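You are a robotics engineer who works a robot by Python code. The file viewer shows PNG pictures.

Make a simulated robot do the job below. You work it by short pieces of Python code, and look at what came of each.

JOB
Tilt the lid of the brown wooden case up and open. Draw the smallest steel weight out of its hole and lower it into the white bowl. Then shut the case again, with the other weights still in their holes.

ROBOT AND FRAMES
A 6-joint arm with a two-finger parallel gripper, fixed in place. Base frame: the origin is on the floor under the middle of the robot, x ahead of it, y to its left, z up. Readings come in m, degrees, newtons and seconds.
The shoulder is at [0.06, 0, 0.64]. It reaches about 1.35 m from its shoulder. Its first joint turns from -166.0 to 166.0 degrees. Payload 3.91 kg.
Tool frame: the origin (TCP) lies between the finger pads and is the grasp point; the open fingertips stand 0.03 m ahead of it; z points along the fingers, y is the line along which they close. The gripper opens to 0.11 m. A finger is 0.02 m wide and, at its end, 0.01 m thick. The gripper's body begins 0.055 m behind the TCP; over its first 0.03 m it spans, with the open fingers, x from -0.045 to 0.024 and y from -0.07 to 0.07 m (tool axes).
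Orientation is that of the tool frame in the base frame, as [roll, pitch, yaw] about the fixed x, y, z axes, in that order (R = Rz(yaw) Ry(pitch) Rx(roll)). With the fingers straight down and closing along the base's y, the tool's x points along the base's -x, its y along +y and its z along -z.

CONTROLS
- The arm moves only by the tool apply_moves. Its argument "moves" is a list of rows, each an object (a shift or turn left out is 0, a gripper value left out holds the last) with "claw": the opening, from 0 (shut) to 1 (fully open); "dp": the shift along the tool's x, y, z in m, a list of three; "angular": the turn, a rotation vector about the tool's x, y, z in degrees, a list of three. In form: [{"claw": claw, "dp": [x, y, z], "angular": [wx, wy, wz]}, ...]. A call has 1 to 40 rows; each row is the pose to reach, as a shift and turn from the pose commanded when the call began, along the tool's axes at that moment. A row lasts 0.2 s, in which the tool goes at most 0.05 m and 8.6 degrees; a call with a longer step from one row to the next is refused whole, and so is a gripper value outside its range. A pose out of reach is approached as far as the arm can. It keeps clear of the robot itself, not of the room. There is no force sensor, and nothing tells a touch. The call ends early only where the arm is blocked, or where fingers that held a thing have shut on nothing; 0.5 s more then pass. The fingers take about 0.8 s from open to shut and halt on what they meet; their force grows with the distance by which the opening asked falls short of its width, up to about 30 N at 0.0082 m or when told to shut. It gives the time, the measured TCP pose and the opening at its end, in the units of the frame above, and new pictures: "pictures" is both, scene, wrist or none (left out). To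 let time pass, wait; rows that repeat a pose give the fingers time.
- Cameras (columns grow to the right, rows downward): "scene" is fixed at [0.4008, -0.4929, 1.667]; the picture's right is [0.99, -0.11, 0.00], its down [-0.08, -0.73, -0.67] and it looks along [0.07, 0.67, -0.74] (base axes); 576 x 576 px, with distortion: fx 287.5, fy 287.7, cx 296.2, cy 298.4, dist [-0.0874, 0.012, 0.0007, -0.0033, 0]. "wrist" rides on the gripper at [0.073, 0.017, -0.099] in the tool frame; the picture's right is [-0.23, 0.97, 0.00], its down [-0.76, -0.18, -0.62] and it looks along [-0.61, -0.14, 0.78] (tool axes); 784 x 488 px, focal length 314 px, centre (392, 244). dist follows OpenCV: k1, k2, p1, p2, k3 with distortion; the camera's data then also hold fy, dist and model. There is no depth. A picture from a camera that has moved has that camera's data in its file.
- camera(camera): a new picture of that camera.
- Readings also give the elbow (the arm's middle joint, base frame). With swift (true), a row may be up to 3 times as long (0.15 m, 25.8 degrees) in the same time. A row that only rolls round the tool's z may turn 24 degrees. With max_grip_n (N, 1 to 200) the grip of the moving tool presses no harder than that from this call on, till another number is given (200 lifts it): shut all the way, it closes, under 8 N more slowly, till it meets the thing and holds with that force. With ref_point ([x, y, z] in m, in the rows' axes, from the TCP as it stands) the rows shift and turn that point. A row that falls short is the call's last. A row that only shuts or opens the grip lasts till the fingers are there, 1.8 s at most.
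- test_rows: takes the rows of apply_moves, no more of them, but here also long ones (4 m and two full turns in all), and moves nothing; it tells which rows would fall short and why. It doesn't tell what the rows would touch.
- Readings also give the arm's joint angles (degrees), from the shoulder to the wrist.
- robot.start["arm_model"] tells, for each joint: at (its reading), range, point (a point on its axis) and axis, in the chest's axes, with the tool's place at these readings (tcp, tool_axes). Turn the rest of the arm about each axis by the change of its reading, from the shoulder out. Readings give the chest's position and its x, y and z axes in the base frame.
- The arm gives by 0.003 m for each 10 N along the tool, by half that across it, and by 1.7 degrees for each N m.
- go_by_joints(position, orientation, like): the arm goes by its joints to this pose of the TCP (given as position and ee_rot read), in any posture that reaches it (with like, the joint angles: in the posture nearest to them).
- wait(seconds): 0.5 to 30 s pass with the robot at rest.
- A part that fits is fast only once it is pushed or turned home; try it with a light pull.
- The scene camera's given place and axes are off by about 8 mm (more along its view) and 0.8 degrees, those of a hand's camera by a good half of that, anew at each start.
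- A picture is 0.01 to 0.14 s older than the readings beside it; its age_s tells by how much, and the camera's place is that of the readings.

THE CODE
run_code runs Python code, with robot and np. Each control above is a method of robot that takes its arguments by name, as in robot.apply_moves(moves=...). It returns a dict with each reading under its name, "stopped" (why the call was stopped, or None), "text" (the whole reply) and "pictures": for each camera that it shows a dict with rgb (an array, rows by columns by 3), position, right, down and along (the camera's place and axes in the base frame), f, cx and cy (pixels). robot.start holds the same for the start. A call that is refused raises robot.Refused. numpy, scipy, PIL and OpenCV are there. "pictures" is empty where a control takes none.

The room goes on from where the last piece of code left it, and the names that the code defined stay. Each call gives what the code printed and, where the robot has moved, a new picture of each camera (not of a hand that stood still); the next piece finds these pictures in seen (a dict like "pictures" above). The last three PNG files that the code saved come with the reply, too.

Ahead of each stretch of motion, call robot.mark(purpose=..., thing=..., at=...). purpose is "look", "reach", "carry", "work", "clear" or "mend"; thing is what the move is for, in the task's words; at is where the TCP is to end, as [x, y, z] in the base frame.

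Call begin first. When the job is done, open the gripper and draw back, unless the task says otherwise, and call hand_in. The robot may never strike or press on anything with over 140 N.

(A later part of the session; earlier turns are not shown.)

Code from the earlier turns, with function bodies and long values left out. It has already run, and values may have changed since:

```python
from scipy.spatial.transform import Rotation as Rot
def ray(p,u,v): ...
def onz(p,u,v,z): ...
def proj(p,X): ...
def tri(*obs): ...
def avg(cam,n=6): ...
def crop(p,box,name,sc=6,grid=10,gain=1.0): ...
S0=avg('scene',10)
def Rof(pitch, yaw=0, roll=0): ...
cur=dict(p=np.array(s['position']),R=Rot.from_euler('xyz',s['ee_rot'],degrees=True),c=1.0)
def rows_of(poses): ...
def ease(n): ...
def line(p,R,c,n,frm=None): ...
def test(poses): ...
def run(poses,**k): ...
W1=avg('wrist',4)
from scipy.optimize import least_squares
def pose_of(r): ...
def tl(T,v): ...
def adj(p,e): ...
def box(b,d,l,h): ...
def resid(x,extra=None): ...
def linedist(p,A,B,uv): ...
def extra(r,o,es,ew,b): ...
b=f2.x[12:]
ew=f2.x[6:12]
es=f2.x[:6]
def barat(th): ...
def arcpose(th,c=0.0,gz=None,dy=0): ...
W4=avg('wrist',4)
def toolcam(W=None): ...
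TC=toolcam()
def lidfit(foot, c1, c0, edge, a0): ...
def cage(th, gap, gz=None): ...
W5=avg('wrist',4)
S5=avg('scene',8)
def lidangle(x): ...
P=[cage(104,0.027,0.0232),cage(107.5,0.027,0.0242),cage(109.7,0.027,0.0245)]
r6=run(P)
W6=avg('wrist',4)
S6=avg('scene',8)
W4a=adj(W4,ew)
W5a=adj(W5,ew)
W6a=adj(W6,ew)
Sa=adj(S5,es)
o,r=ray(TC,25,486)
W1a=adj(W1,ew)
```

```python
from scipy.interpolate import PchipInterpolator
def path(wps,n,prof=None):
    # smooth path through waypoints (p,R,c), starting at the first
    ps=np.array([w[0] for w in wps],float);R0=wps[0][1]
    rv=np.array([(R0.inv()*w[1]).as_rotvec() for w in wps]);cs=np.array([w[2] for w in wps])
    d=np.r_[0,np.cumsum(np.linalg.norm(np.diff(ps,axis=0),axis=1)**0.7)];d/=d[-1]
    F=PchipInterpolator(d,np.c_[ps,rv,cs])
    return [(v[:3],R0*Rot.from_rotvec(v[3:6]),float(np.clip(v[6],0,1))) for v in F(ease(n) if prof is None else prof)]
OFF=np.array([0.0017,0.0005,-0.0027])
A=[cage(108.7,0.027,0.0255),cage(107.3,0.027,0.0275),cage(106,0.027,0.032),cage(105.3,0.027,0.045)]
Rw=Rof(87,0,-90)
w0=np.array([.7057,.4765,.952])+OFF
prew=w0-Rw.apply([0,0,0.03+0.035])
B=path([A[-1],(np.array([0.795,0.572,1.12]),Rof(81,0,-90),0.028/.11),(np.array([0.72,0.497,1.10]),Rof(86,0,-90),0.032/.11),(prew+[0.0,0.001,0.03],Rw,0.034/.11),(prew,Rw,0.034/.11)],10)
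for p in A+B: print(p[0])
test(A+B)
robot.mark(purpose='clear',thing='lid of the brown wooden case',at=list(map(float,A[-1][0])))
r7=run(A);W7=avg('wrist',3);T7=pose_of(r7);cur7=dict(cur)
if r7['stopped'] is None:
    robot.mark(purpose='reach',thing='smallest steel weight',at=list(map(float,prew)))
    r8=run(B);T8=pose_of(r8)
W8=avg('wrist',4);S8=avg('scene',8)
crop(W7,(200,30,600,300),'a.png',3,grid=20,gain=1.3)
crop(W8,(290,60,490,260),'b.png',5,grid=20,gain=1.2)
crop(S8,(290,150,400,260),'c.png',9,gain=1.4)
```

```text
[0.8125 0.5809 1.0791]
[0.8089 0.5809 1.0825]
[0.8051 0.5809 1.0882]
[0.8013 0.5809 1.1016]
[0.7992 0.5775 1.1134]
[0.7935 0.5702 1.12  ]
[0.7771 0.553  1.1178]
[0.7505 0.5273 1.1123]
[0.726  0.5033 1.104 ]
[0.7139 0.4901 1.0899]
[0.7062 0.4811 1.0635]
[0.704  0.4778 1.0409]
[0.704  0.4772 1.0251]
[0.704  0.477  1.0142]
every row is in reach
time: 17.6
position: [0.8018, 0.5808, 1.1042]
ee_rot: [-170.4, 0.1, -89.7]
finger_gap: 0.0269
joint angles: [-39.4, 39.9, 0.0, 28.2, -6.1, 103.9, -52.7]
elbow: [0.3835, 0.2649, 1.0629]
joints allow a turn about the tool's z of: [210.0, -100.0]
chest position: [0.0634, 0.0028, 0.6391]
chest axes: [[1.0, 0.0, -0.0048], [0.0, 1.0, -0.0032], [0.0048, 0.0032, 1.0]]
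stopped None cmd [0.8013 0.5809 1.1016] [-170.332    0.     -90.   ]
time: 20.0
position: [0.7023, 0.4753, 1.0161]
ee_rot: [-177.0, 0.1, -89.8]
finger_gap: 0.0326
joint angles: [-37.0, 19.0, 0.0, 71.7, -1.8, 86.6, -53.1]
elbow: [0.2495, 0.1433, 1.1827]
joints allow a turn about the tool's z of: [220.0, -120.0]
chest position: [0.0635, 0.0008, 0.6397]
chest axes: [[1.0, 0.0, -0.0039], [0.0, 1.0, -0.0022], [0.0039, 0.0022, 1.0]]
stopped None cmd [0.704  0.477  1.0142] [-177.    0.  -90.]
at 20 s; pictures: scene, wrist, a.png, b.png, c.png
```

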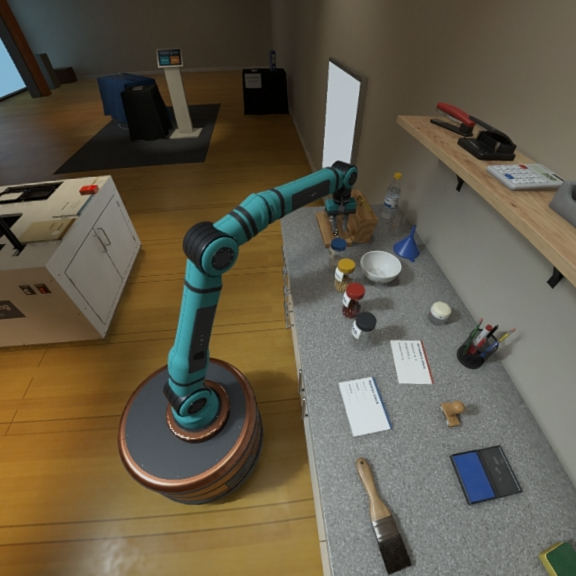

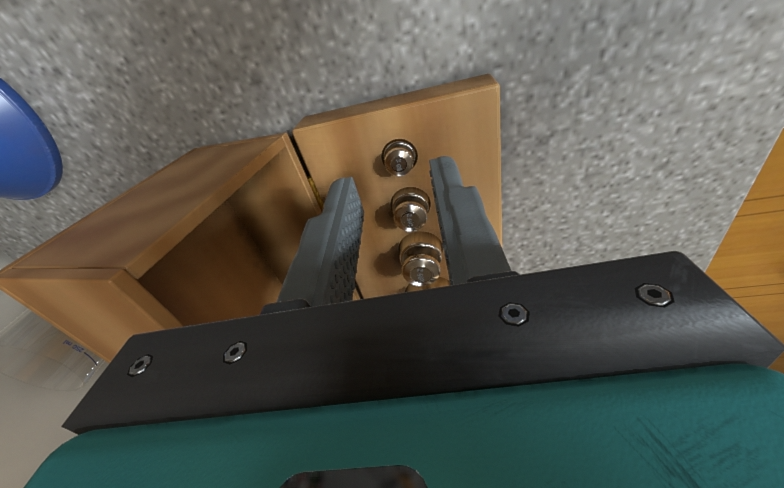

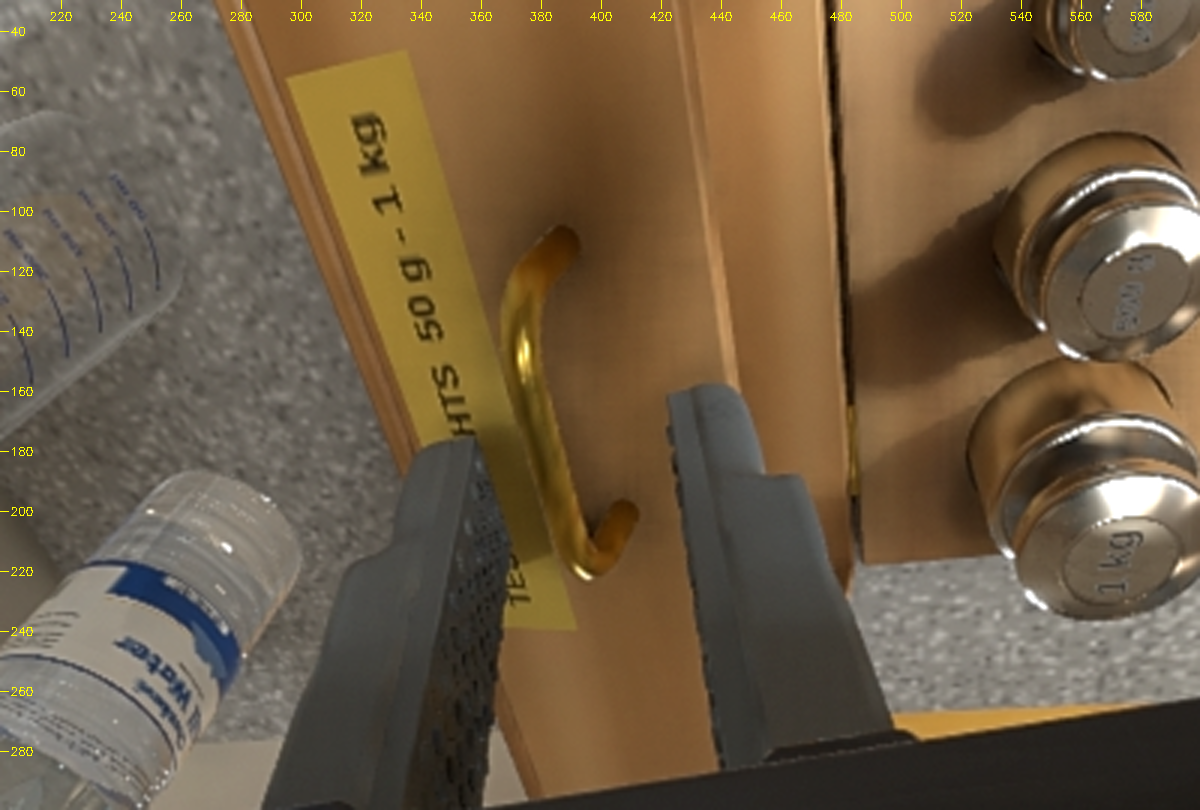

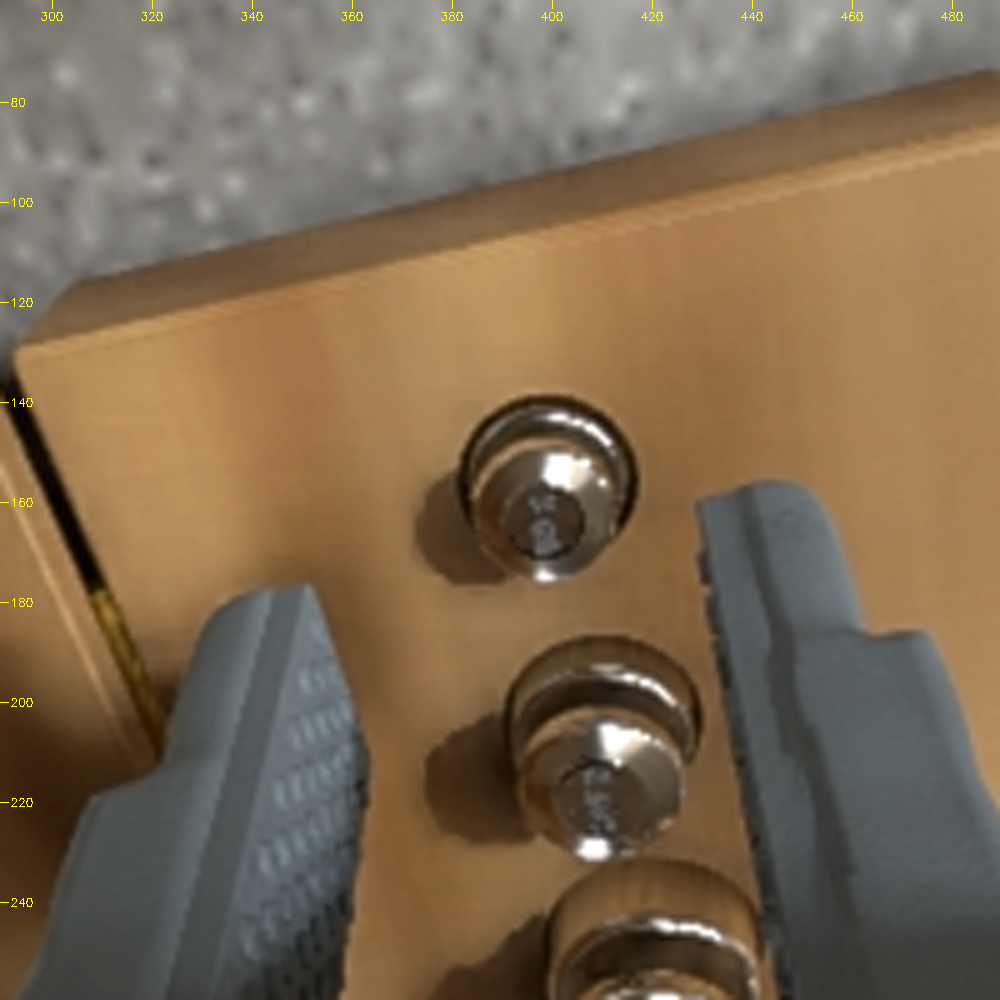

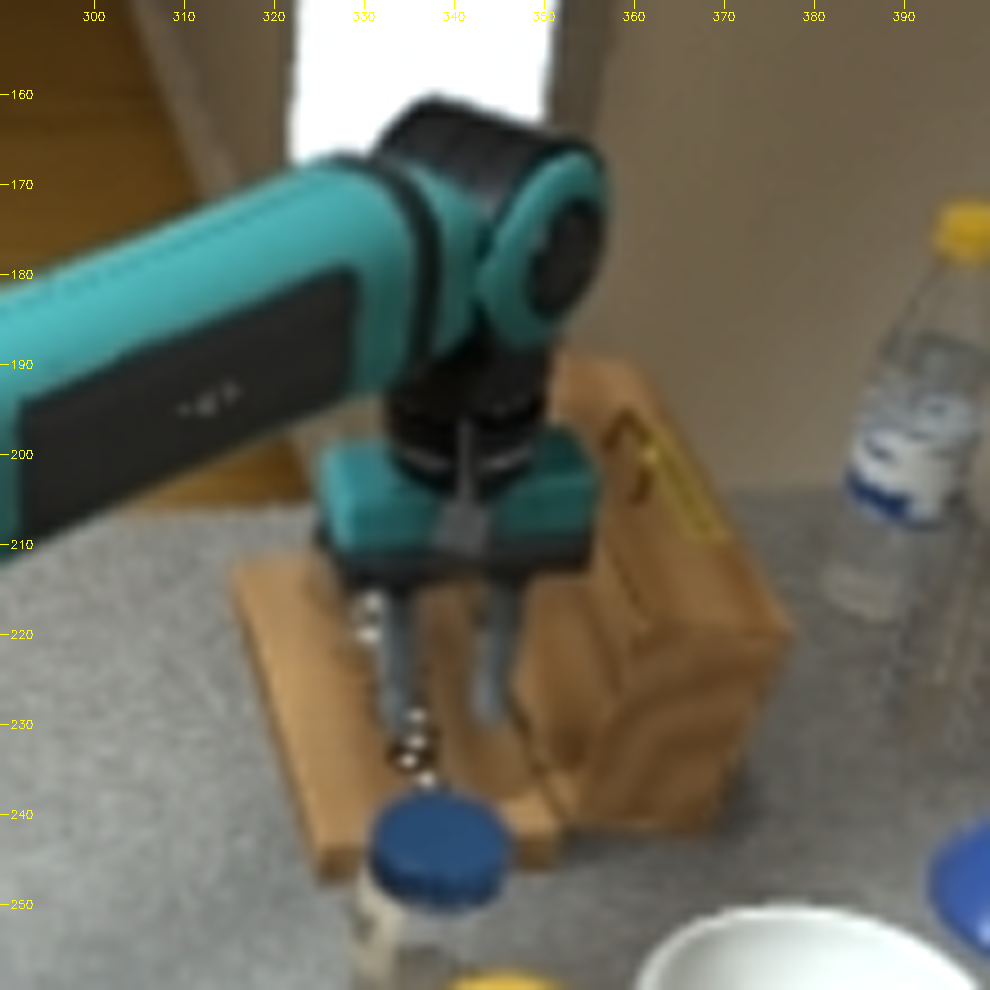

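```python
W8a=adj(W8,ew)
crop(W8,(270,60,520,300),'a.png',4,grid=20,gain=1.2)
print('200 top',tri((W4a,512,56),(W5a,587,40),(W8a,421.5,274)))
for z in (0.935,0.937,0.939):
    c1,c2=onz(W8a,292.5,130.5,z),onz(W8a,500,83,z)
    print(z,'corners',c1,c2,np.linalg.norm(c1-c2))
    pts=np.array([onz(W8a,*uv,z) for uv in ((381,155),(399,138.4),(417.2,154),(386,143.6),(412,143),(384,165),(414,164))])
    q=least_squares(lambda x:np.linalg.norm(pts[:,:2]-x[:2],axis=1)-x[2],[.7,.47,.01]).x
    o,r=ray(W8a,399,164.2);top=o+r*(q[1]-o[1])/r[1]
    print(' hole',q,'top',top,'tool',T8[1].inv().apply(np.r_[q[:2],z]-T8[0]))
print(T8[1].inv().apply(W8['position']-T8[0]))
print('bottom',onz(W8a,304.5,116,b[2]),onz(W8a,489,73,b[2]))
# same in the tool frame, with the mean camera
n=Rw.inv().apply([0,0,-1.])
for h in (0.078,0.080,0.082):
    def hit(uv):
        o,r=ray(TC,*uv);return o+r*(h-o@n)/(r@n)
    print(h,np.linalg.norm(hit((292.5,130.5))-hit((500,83))),hit((399.2,156)))
q7=lidfit((386.5,110.5),(295.3,55.7),(335.3,46.3),[(425.5,40),(439.5,140)],-21);print(q7)
bar_open=cur7['p']+cur7['R'].apply(q7[0][:3]-[0.0005,0.0008,0]);print(bar_open,barat(101))
```

```text
200 top (array([0.7051, 0.5556, 0.9635]), [0.0003, 0.0006, 0.0005])
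0.935 corners [0.7622 0.4572 0.935 ] [0.6474 0.4568 0.935 ] 0.11480757291653172
 hole [0.7056 0.4844 0.0107] top [0.7052 0.4844 0.9464] tool [-0.009   0.0009  0.0812]
0.937 corners [0.7613 0.4567 0.937 ] [0.6478 0.4562 0.937 ] 0.11350861590938403
 hole [0.7054 0.4836 0.0106] top [0.705  0.4836 0.9483] tool [-0.0081  0.001   0.0792]
0.939 corners [0.7604 0.4561 0.939 ] [0.6482 0.4557 0.939 ] 0.11220965890223623
 hole [0.7051 0.4827 0.0104] top [0.7047 0.4827 0.9502] tool [-0.0073  0.0012  0.0772]
[ 0.0721  0.0165 -0.0982]
bottom [0.7614 0.4567 0.9113] [0.6485 0.4566 0.9113]
0.078 0.11247249476348953 [-0.006  0.002  0.078]
0.08 0.11377041358609391 [-0.0069  0.0018  0.08  ]
0.082 0.11506833240869832 [-0.0077  0.0017  0.082 ]
(array([  0.0006,  -0.0049,   0.0383, -19.5286,  -0.0264]), np.float64(0.13115961608013293))
[0.8133 0.5808 1.0648] [0.8097 0.5809 1.063 ]
at 20 s; pictures: a.png
```

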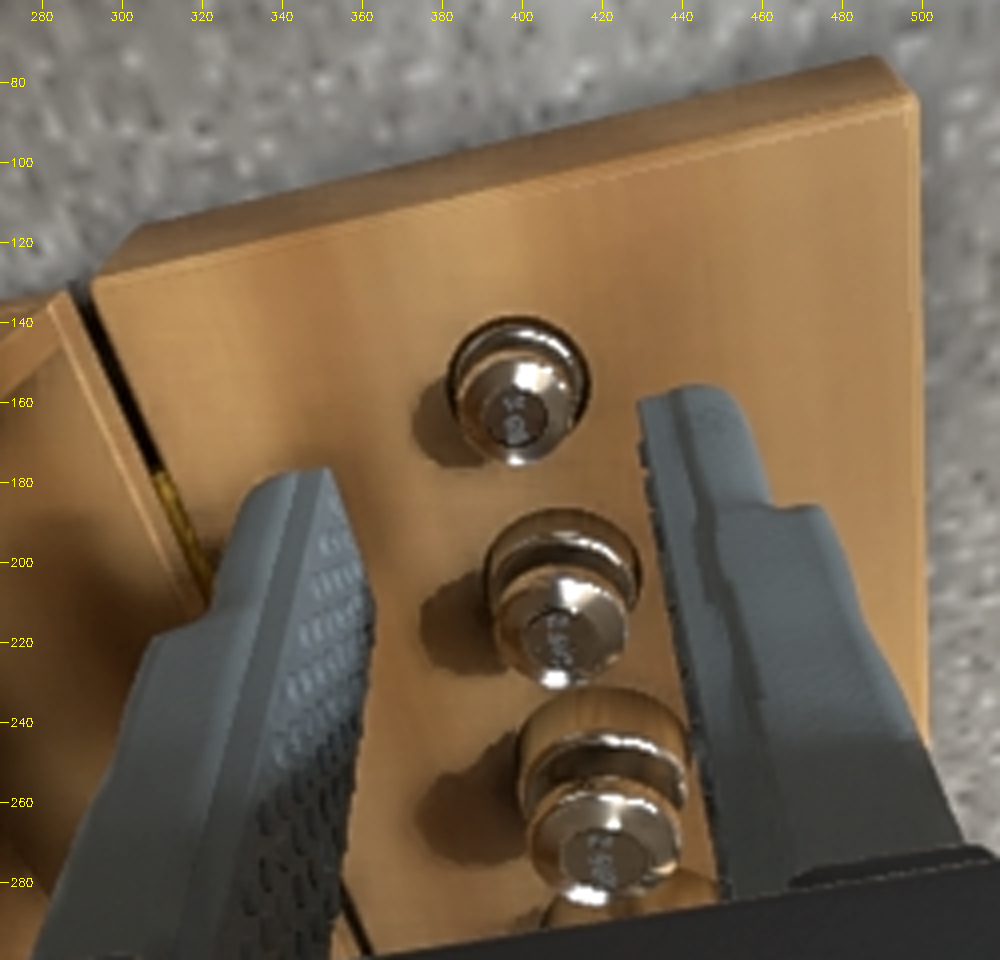

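```python
hole=cur['p']+Rw.apply([-0.0072,0.001,0.0793]);print(hole)
Rv=Rof(89.5,0,-90)
gw=hole+np.array([0,0,0.002])-Rv.apply([0,0,0.03])
P=path([(cur['p'],cur['R'],cur['c']),(gw+[0,0,0.018],Rv,0.029/.11),(gw,Rv,0.029/.11)],5)
robot.mark(purpose='reach',thing='smallest steel weight',at=list(map(float,gw)))
r9=run(P);T9=pose_of(r9)
W9=avg('wrist',4)
crop(W9,(290,100,490,300),'a.png',5,grid=20,gain=1.2)
```

```text
[0.7071 0.4842 0.935 ]
time: 21.6
position: [0.7047, 0.4842, 0.9671]
ee_rot: [-179.4, 0.1, -89.8]
finger_gap: 0.0296
joint angles: [-36.9, 20.4, 0.0, 74.7, -0.1, 84.1, -53.3]
elbow: [0.2584, 0.1482, 1.1798]
joints allow a turn about the tool's z of: [220.0, -120.0]
chest position: [0.0635, 0.0009, 0.6397]
chest axes: [[1.0, 0.0, -0.004], [0.0, 1.0, -0.0023], [0.004, 0.0023, 1.0]]
stopped None cmd [0.7069 0.4842 0.967 ] [-179.5    0.   -90. ]
at 22 s; pictures: scene, wrist, a.png
```

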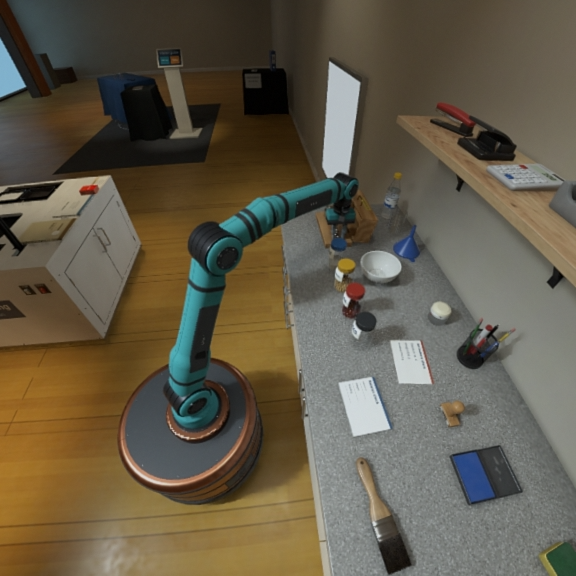

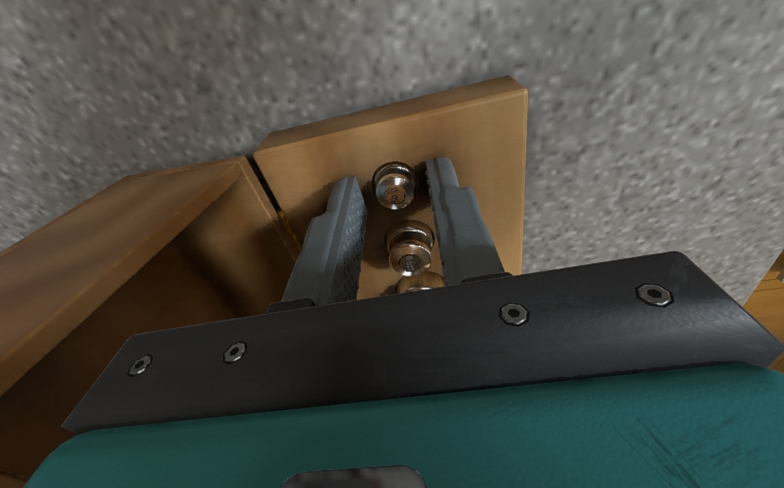

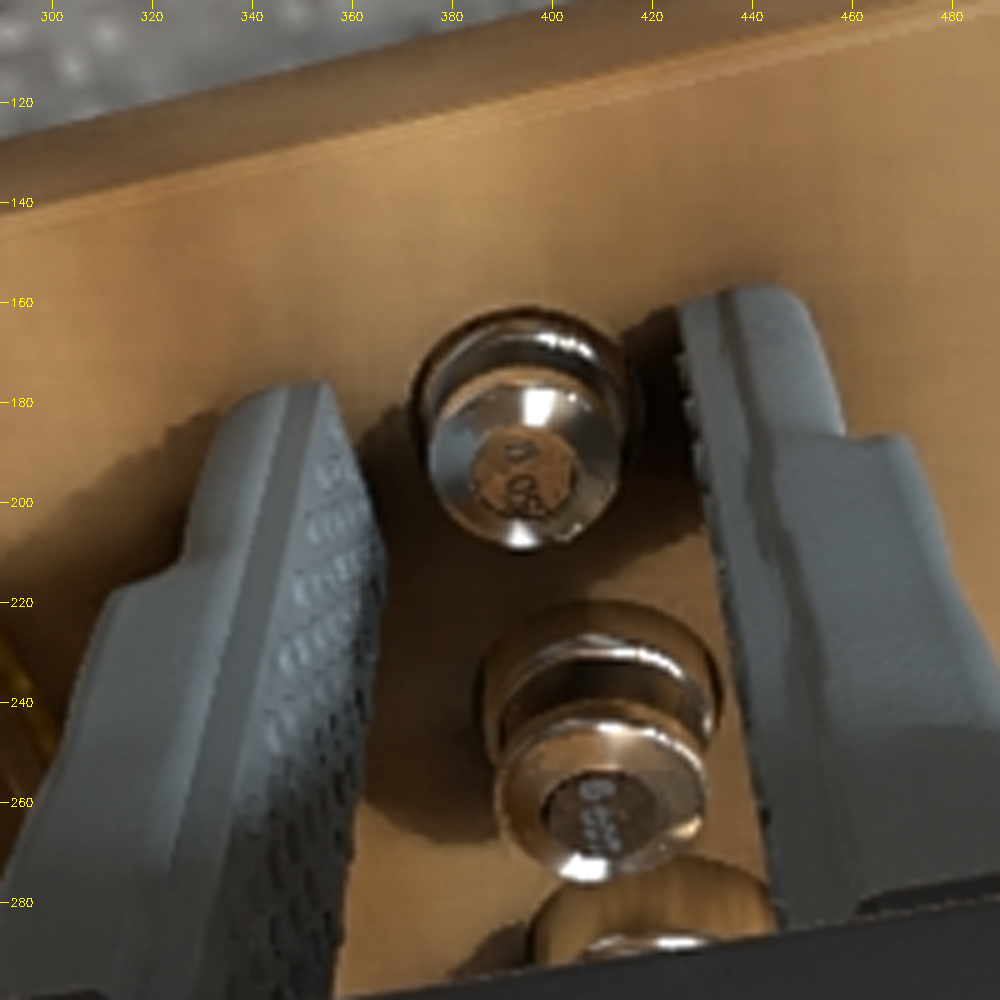

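```python
n=Rv.inv().apply([0,0,-1.])
for h in (0.030,0.032,0.034):
    def hit(uv):
        o,r=ray(TC,*uv);return o+r*(h-o@n)/(r@n)
    print(h,np.linalg.norm(hit((252.5,153))-hit((527.5,88))),hit((394.5,183)))
robot.mark(purpose='reach',thing='smallest steel weight',at=list(map(float,gw)))
r10=run([(gw,Rv,0.0)],max_grip_n=10)
W10=avg('wrist',4)
crop(W10,(290,100,490,300),'a.png',5,grid=20,gain=1.2)
S0a=adj(S0,es)
rim=[(360,261),(362.5,255),(368,251.3),(376,250.1),(385,251),(394,255.3),(399.5,261),(401.2,266.5),(398.5,273),(392,276.7),(384,277.6),(376,276.3),(368,272.7),(362,267)]
for z in (0.96,0.97,0.98):
    pts=np.array([onz(S0a,*uv,z) for uv in rim]);q=least_squares(lambda x:np.linalg.norm(pts[:,:2]-x[:2],axis=1)-x[2],[.8,.27,.07]).x
    print(z,q,proj(S0a,[q[0],q[1],0.917]),onz(S0a,376.5,268.7,0.917),onz(S0a,385.5,276,0.917),onz(S0a,369,272,0.917))
```

```text
0.03 0.11131123680150458 [0.0023 0.0008 0.03  ]
0.032 0.11307688201922768 [0.0013 0.0005 0.032 ]
0.034 0.11484252723695076 [0.0002 0.0003 0.034 ]
time: 23.2
position: [0.7065, 0.4828, 0.967]
ee_rot: [-179.7, -0.1, -89.8]
finger_gap: 0.0154
joint angles: [-36.9, 20.6, 0.0, 74.4, -0.2, 84.5, -53.2]
elbow: [0.2606, 0.15, 1.1785]
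joints allow a turn about the tool's z of: [220.0, -120.0]
chest position: [0.0636, 0.0009, 0.6397]
chest axes: [[1.0, 0.0, -0.004], [0.0, 1.0, -0.0023], [0.004, 0.0023, 1.0]]
stopped None cmd [0.7069 0.4842 0.967 ] [-179.5    0.   -90. ]
0.96 [0.824  0.2853 0.0784] [[378.1446 271.5275]] [0.8226 0.3018 0.917 ] [0.8448 0.2579 0.917 ] [0.7872 0.2862 0.917 ]
0.97 [0.8181 0.2743 0.0773] [[377.5507 273.5645]] [0.8226 0.3018 0.917 ] [0.8448 0.2579 0.917 ] [0.7872 0.2862 0.917 ]
0.98 [0.8121 0.2633 0.0762] [[376.947 275.632]] [0.8226 0.3018 0.917 ] [0.8448 0.2579 0.917 ] [0.7872 0.2862 0.917 ]
at 23 s; pictures: scene, wrist, a.png
```

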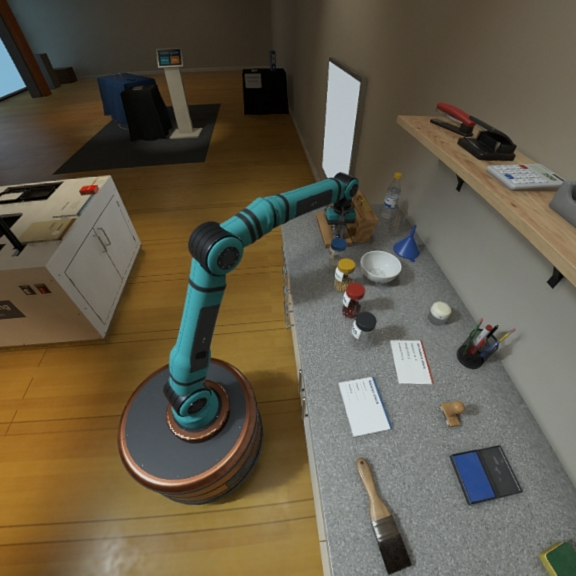

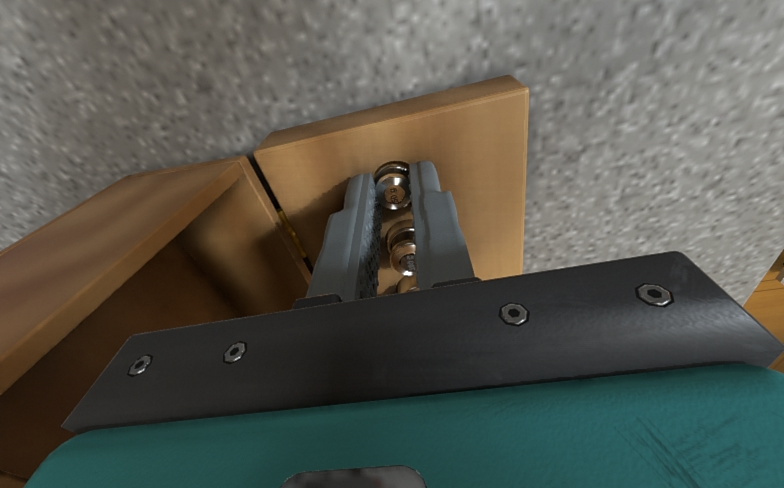

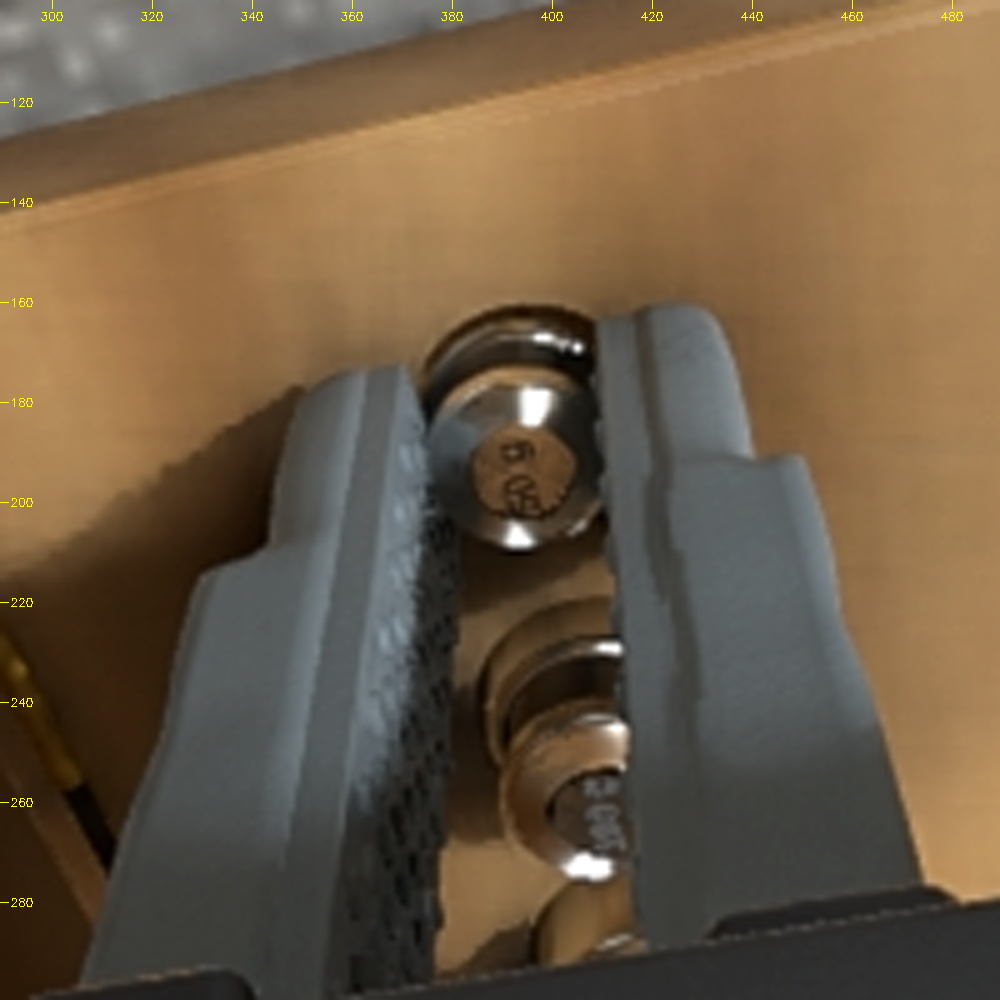

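```python
over=np.array([0.819,0.273,1.025])
up=[(gw+[0,0,h],Rv,0.0) for h in (0.004,0.012,0.023,0.038)]
Q=path([up[-1],(gw+[0.004,-0.01,0.072],Rv,0),(np.array([0.745,0.405,1.068]),Rv,0),(np.array([0.808,0.293,1.056]),Rv,0),(over,Rv,0)],10,prof=np.array([.1,.21,.33,.45,.57,.68,.78,.87,.945,1]))
for p in Q: print(p[0])
robot.mark(purpose='carry',thing='smallest steel weight',at=[0.819,0.273,0.968])
r11=run(up+Q);T11=pose_of(r11)
W11=avg('wrist',4);S11=avg('scene',8)
crop(W11,(200,20,600,320),'a.png',3,grid=20,gain=1.0)
crop(S11,(305,185,415,295),'b.png',9,gain=1.2)
```

```text
[0.7087 0.4795 1.0286]
[0.7142 0.4669 1.0464]
[0.7286 0.4373 1.0618]
[0.7459 0.4032 1.068 ]
[0.7661 0.3665 1.0666]
[0.7865 0.3307 1.0634]
[0.8022 0.3033 1.0589]
[0.8111 0.2873 1.0523]
[0.8164 0.2778 1.0379]
[0.819 0.273 1.025]
time: 26.5
position: [0.8182, 0.2728, 1.025]
ee_rot: [-179.8, -0.1, -89.8]
finger_gap: 0.0154
joint angles: [-19.8, 20.7, 0.0, 68.2, -0.1, 90.6, -70.4]
elbow: [0.298, 0.0868, 1.1796]
joints allow a turn about the tool's z of: [240.0, -100.0]
chest position: [0.0628, 0.0009, 0.6388]
chest axes: [[1.0, -0.0001, -0.0046], [0.0, 1.0, -0.0013], [0.0046, 0.0013, 1.0]]
stopped None cmd [0.819 0.273 1.025] [-179.5    0.   -90. ]
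at 27 s; pictures: scene, wrist, a.png, b.png
```

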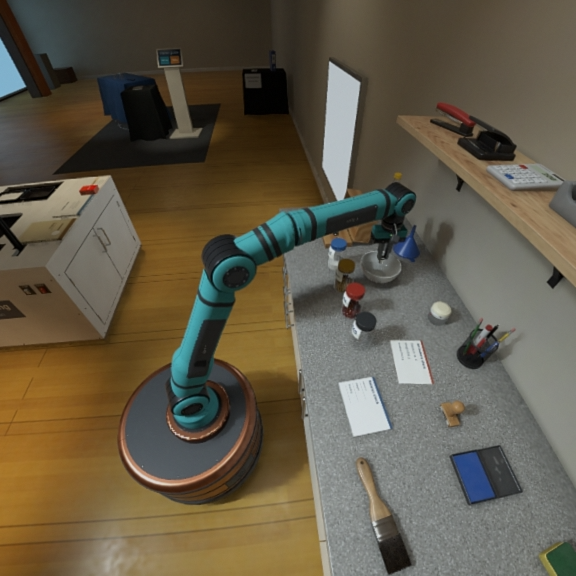

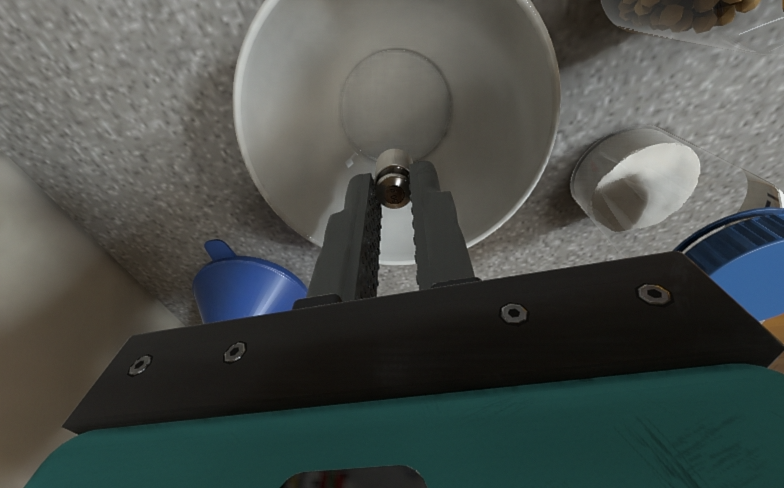

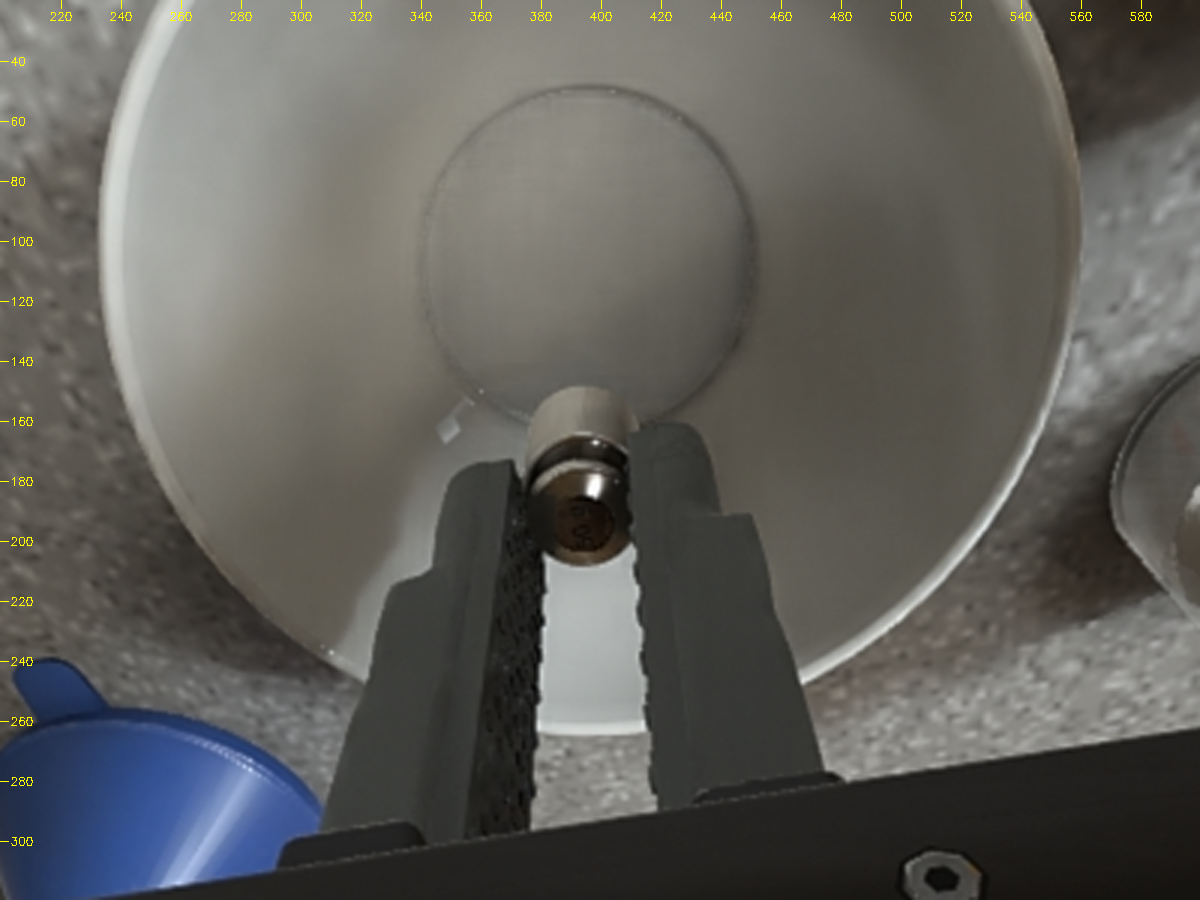

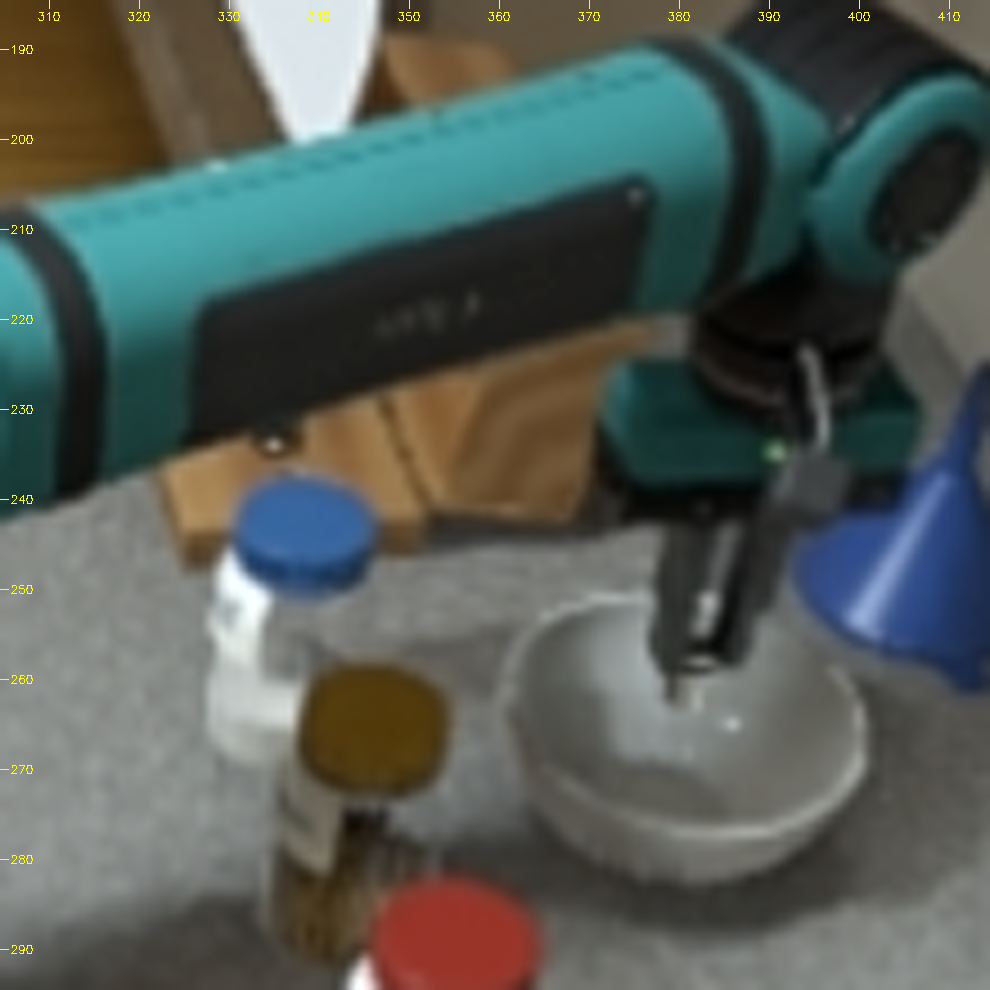

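```python
W11a=adj(W11,ew)
def circ(p,uvs,z):
    pts=np.array([onz(p,*uv,z) for uv in uvs]);q=least_squares(lambda x:np.linalg.norm(pts[:,:2]-x[:2],axis=1)-x[2],[*pts.mean(0)[:2],.05]);return q.x,round(float(np.std(q.fun)),5)
rimw=[(249,20),(232.8,100),(243,160),(270,208),(310,241),(397,264.5),(480,241),(525,199),(551,153),(560,100),(541,20)]
flo=[(396,48),(360,63),(340,105),(347,137),(360,151),(430,151),(446,131),(452,102),(440,72),(420,54)]
for z in (0.965,0.97,0.975,0.98): print(z,circ(W11a,rimw,z),circ(S0a,rim,z))
for z in (0.912,0.916,0.92,0.925): print(z,circ(W11a,flo,z))
# weight's bottom edge in the tool frame
o,r=ray(TC,394,148.3);print(o+r*(0.0013+0.009-o[0])/r[0])
print(T11[1].inv().apply(W11['position']-T11[0]))
```

```text
0.965 (array([0.8149, 0.268 , 0.081 ]), 0.00041) (array([0.8211, 0.2798, 0.0779]), 0.00081)
0.97 (array([0.8145, 0.266 , 0.0784]), 0.00039) (array([0.8181, 0.2743, 0.0773]), 0.00081)
0.975 (array([0.8141, 0.264 , 0.0758]), 0.00038) (array([0.8151, 0.2688, 0.0768]), 0.0008)
0.98 (array([0.8137, 0.262 , 0.0732]), 0.00037) (array([0.8121, 0.2633, 0.0762]), 0.0008)
0.912 (array([0.8137, 0.2651, 0.0356]), 0.00037)
0.916 (array([0.8135, 0.264 , 0.0349]), 0.00037)
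0.92 (array([0.8133, 0.2629, 0.0342]), 0.00036)
0.925 (array([0.813 , 0.2614, 0.0334]), 0.00035)
[0.0103 0.0025 0.0494]
[ 0.074   0.019  -0.0986]
at 27 s; pictures: none, as the robot has not moved
```

```python
put=np.array([0.8152,0.265,0.9655])
P=[(over+(put-over)*np.array([min(1,t*1.4),min(1,t*1.4),t]),Rv,0.0) for t in (0.18,0.44,0.68,0.85,0.95,1.0)]
robot.mark(purpose='carry',thing='smallest steel weight',at=list(map(float,put)))
r12=run(P);T12=pose_of(r12)
W12=avg('wrist',4);S12=avg('scene',8)
crop(W12,(300,60,500,260),'a.png',5,grid=20,gain=1.3)
crop(W11,(300,60,500,260),'b.png',5,grid=20,gain=1.3)
```

```text
time: 28.2
position: [0.8142, 0.2642, 0.9679]
ee_rot: [-179.6, 0.0, -89.8]
finger_gap: 0.0154
joint angles: [-19.4, 19.8, 0.0, 75.6, -0.1, 84.0, -70.8]
elbow: [0.2896, 0.0805, 1.1852]
joints allow a turn about the tool's z of: [240.0, -100.0]
chest position: [0.0627, 0.0009, 0.6388]
chest axes: [[1.0, 0.0, -0.0043], [0.0, 1.0, -0.0012], [0.0043, 0.0012, 1.0]]
stopped None cmd [0.8152 0.265  0.9655] [-179.5    0.   -90. ]
at 28 s; pictures: scene, wrist, a.png, b.png
```

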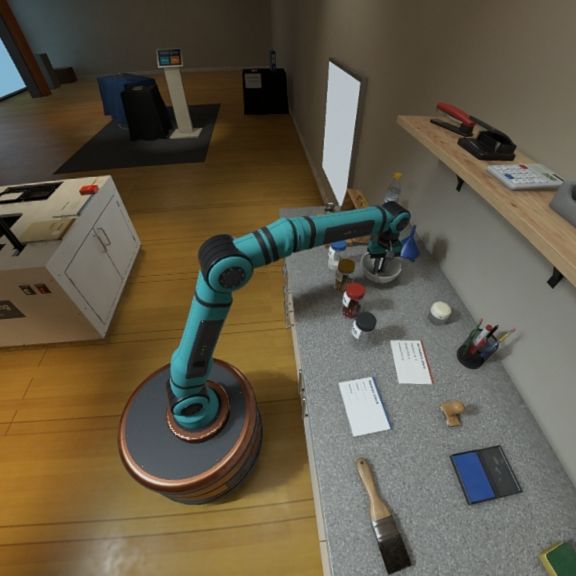

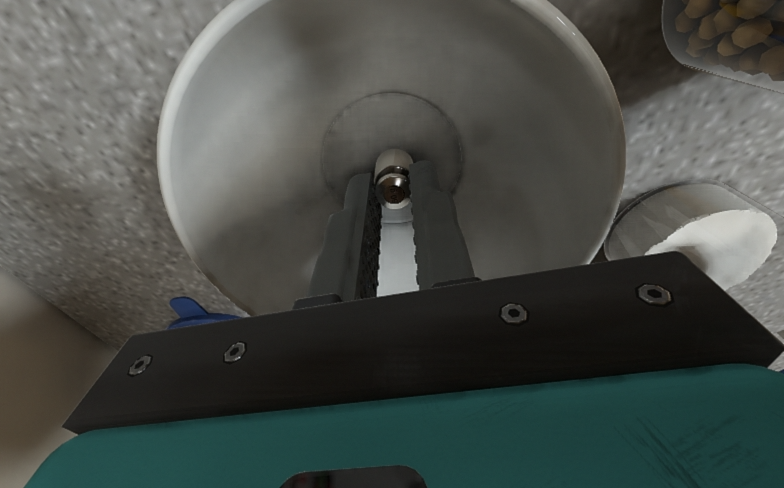

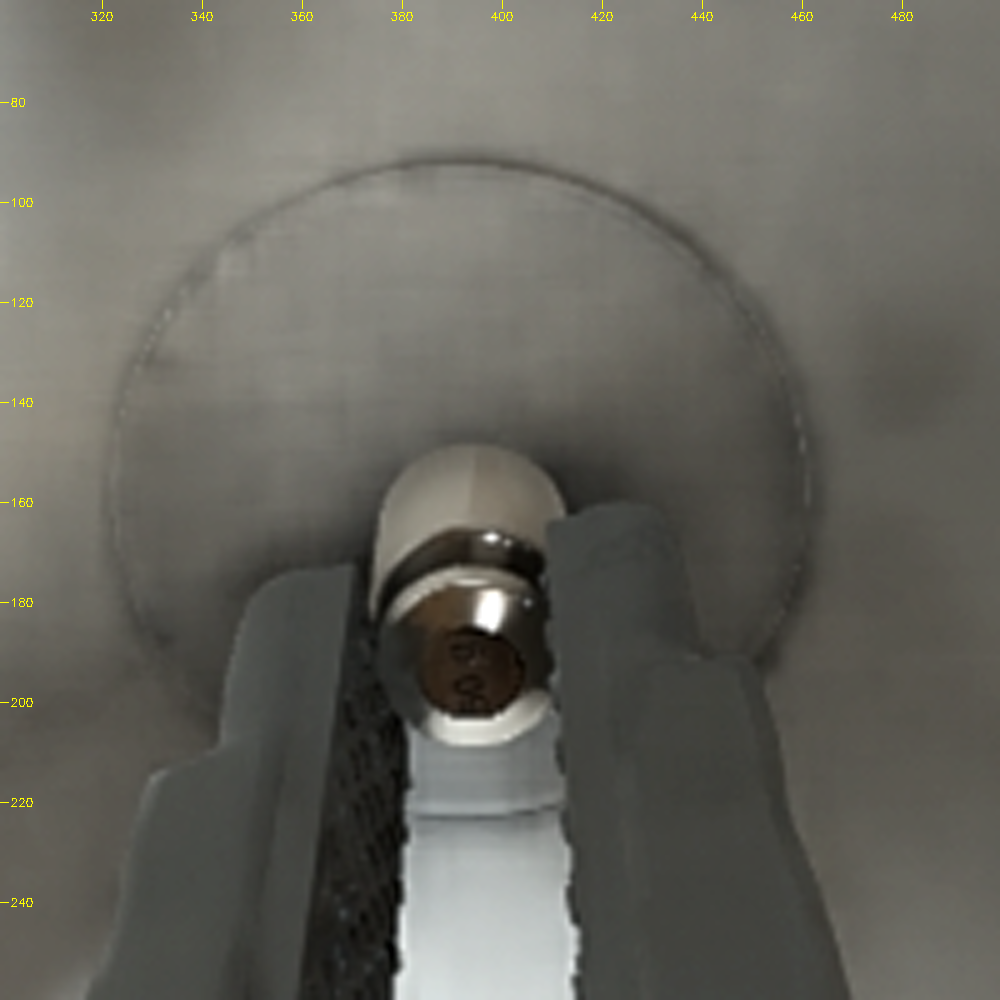

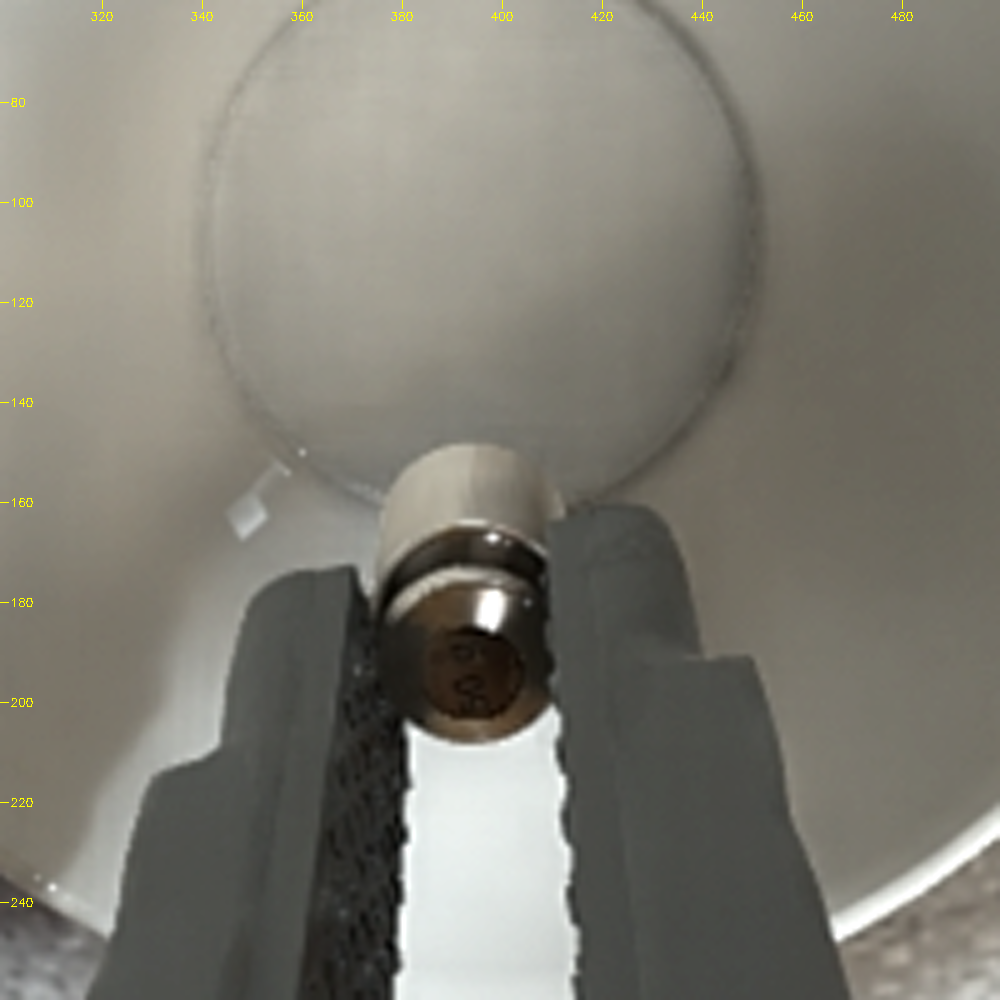

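```python
W12a=adj(W12,ew)
flo2=[(392,91.4),(360,99),(332,122),(321.5,158),(330,186),(393,222.8),(454,189),(461.7,155),(452,122),(425,101)]
for z in (0.912,0.916,0.92,0.925): print(z,circ(W11a,flo,z),circ(W12a,flo2,z))
for h in (0.046,0.05,0.054): print(h,circ(TC,flo2,h),circ(TC,flo,h+0.0585))
```

```text
0.912 (array([0.8137, 0.2651, 0.0356]), 0.00037) (array([0.8168, 0.2669, 0.0362]), 0.00033)
0.916 (array([0.8135, 0.264 , 0.0349]), 0.00037) (array([0.8163, 0.2651, 0.0352]), 0.00033)
0.92 (array([0.8133, 0.2629, 0.0342]), 0.00036) (array([0.8159, 0.2633, 0.0343]), 0.00032)
0.925 (array([0.813 , 0.2614, 0.0334]), 0.00035) (array([0.8153, 0.261 , 0.0331]), 0.00031)
0.046 (array([ 0.0031, -0.0002,  0.0335]), 0.00034) (array([0.0105, 0.0037, 0.0339]), 0.00036)
0.05 (array([ 0.0013, -0.0006,  0.0345]), 0.00035) (array([0.0093, 0.0035, 0.0346]), 0.00036)
0.054 (array([-0.0005, -0.001 ,  0.0354]), 0.00036) (array([0.0082, 0.0033, 0.0353]), 0.00037)
at 28 s; pictures: none, as the robot has not moved
```

```python
robot.mark(purpose='clear',thing='smallest steel weight',at=list(map(float,put+[0,0.005,0.075])))
r13=run([(put,Rv,0.027/.11)])
assert r13['finger_gap']>0.022
r13=run([(put+[0,0,0.008],Rv,0.027/.11),(put+[0,0,0.035],Rv,0.027/.11),(put+[0,0.005,0.075],Rv,0.027/.11)],pictures='wrist')
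W13=r13['pictures']['wrist'];crop(W13,(250,0,550,260),'a.png',3,grid=20,gain=1.3)
Rc=Rof(79,0,-90)
pre2=bar_open-Rc.apply([0,0,0.045])
Q=path([(cur['p'],cur['R'],cur['c']),(np.array([0.813,0.32,1.085]),Rof(87,0,-90),0.025/.11),(np.array([0.807,0.46,1.122]),Rof(82,0,-90),0.021/.11),(np.array([0.803,0.56,1.122]),Rc,0.018/.11),(pre2,Rc,0.018/.11)],11,prof=np.array([.08,.17,.27,.37,.47,.57,.67,.77,.86,.94,1]))
print(np.linalg.norm(np.diff([cur['p']]+[p[0] for p in Q],axis=0),axis=1))
robot.mark(purpose='reach',thing='handle of the lid of the brown wooden case',at=list(map(float,bar_open-Rc.apply([0,0,0.022]))))
r14=run(Q);T14=pose_of(r14)
W14=avg('wrist',4);S14=avg('scene',8)
crop(W14,(200,30,600,300),'b.png',3,grid=20,gain=1.3)
crop(S14,(305,185,415,295),'c.png',9,gain=1.2)
```

```text
time: 28.8
position: [0.8148, 0.2642, 0.9655]
ee_rot: [-179.7, 0.0, -89.8]
finger_gap: 0.0272
joint angles: [-19.4, 19.8, 0.0, 75.8, -0.2, 83.9, -70.8]
elbow: [0.2896, 0.0805, 1.1852]
joints allow a turn about the tool's z of: [240.0, -100.0]
chest position: [0.0628, 0.0009, 0.6388]
chest axes: [[1.0, 0.0, -0.0045], [0.0, 1.0, -0.0013], [0.0045, 0.0013, 1.0]]
stopped None cmd [0.8152 0.265  0.9655] [-179.5    0.   -90. ]
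time: 30.1
position: [0.8144, 0.2699, 1.0417]
ee_rot: [-179.7, 0.0, -89.8]
finger_gap: 0.0272
joint angles: [-19.8, 20.3, 0.0, 67.1, -0.2, 92.0, -70.4]
elbow: [0.2925, 0.0842, 1.1805]
joints allow a turn about the tool's z of: [240.0, -100.0]
chest position: [0.0628, 0.0009, 0.6388]
chest axes: [[1.0, 0.0, -0.0045], [0.0, 1.0, -0.0013], [0.0045, 0.0013, 1.0]]
stopped None cmd [0.8152 0.27   1.0405] [-179.5    0.   -90. ]
[0.0243 0.0278 0.0319 0.0383 0.0412 0.0395 0.0368 0.0372 0.0287 0.0187
 0.0139]
time: 33.0
position: [0.8042, 0.5805, 1.1108]
ee_rot: [-169.0, -0.2, -90.0]
finger_gap: 0.0183
joint angles: [-39.5, 40.5, 0.0, 26.5, -7.3, 104.1, -52.8]
elbow: [0.3831, 0.2663, 1.0621]
joints allow a turn about the tool's z of: [210.0, -100.0]
chest position: [0.0631, 0.0023, 0.6379]
chest axes: [[1.0, 0.0001, -0.0048], [-0.0001, 1.0, -0.0032], [0.0048, 0.0032, 1.0]]
stopped None cmd [0.8047 0.5808 1.109 ] [-169.    0.  -90.]
at 33 s; pictures: scene, wrist, a.png, b.png, c.png
```

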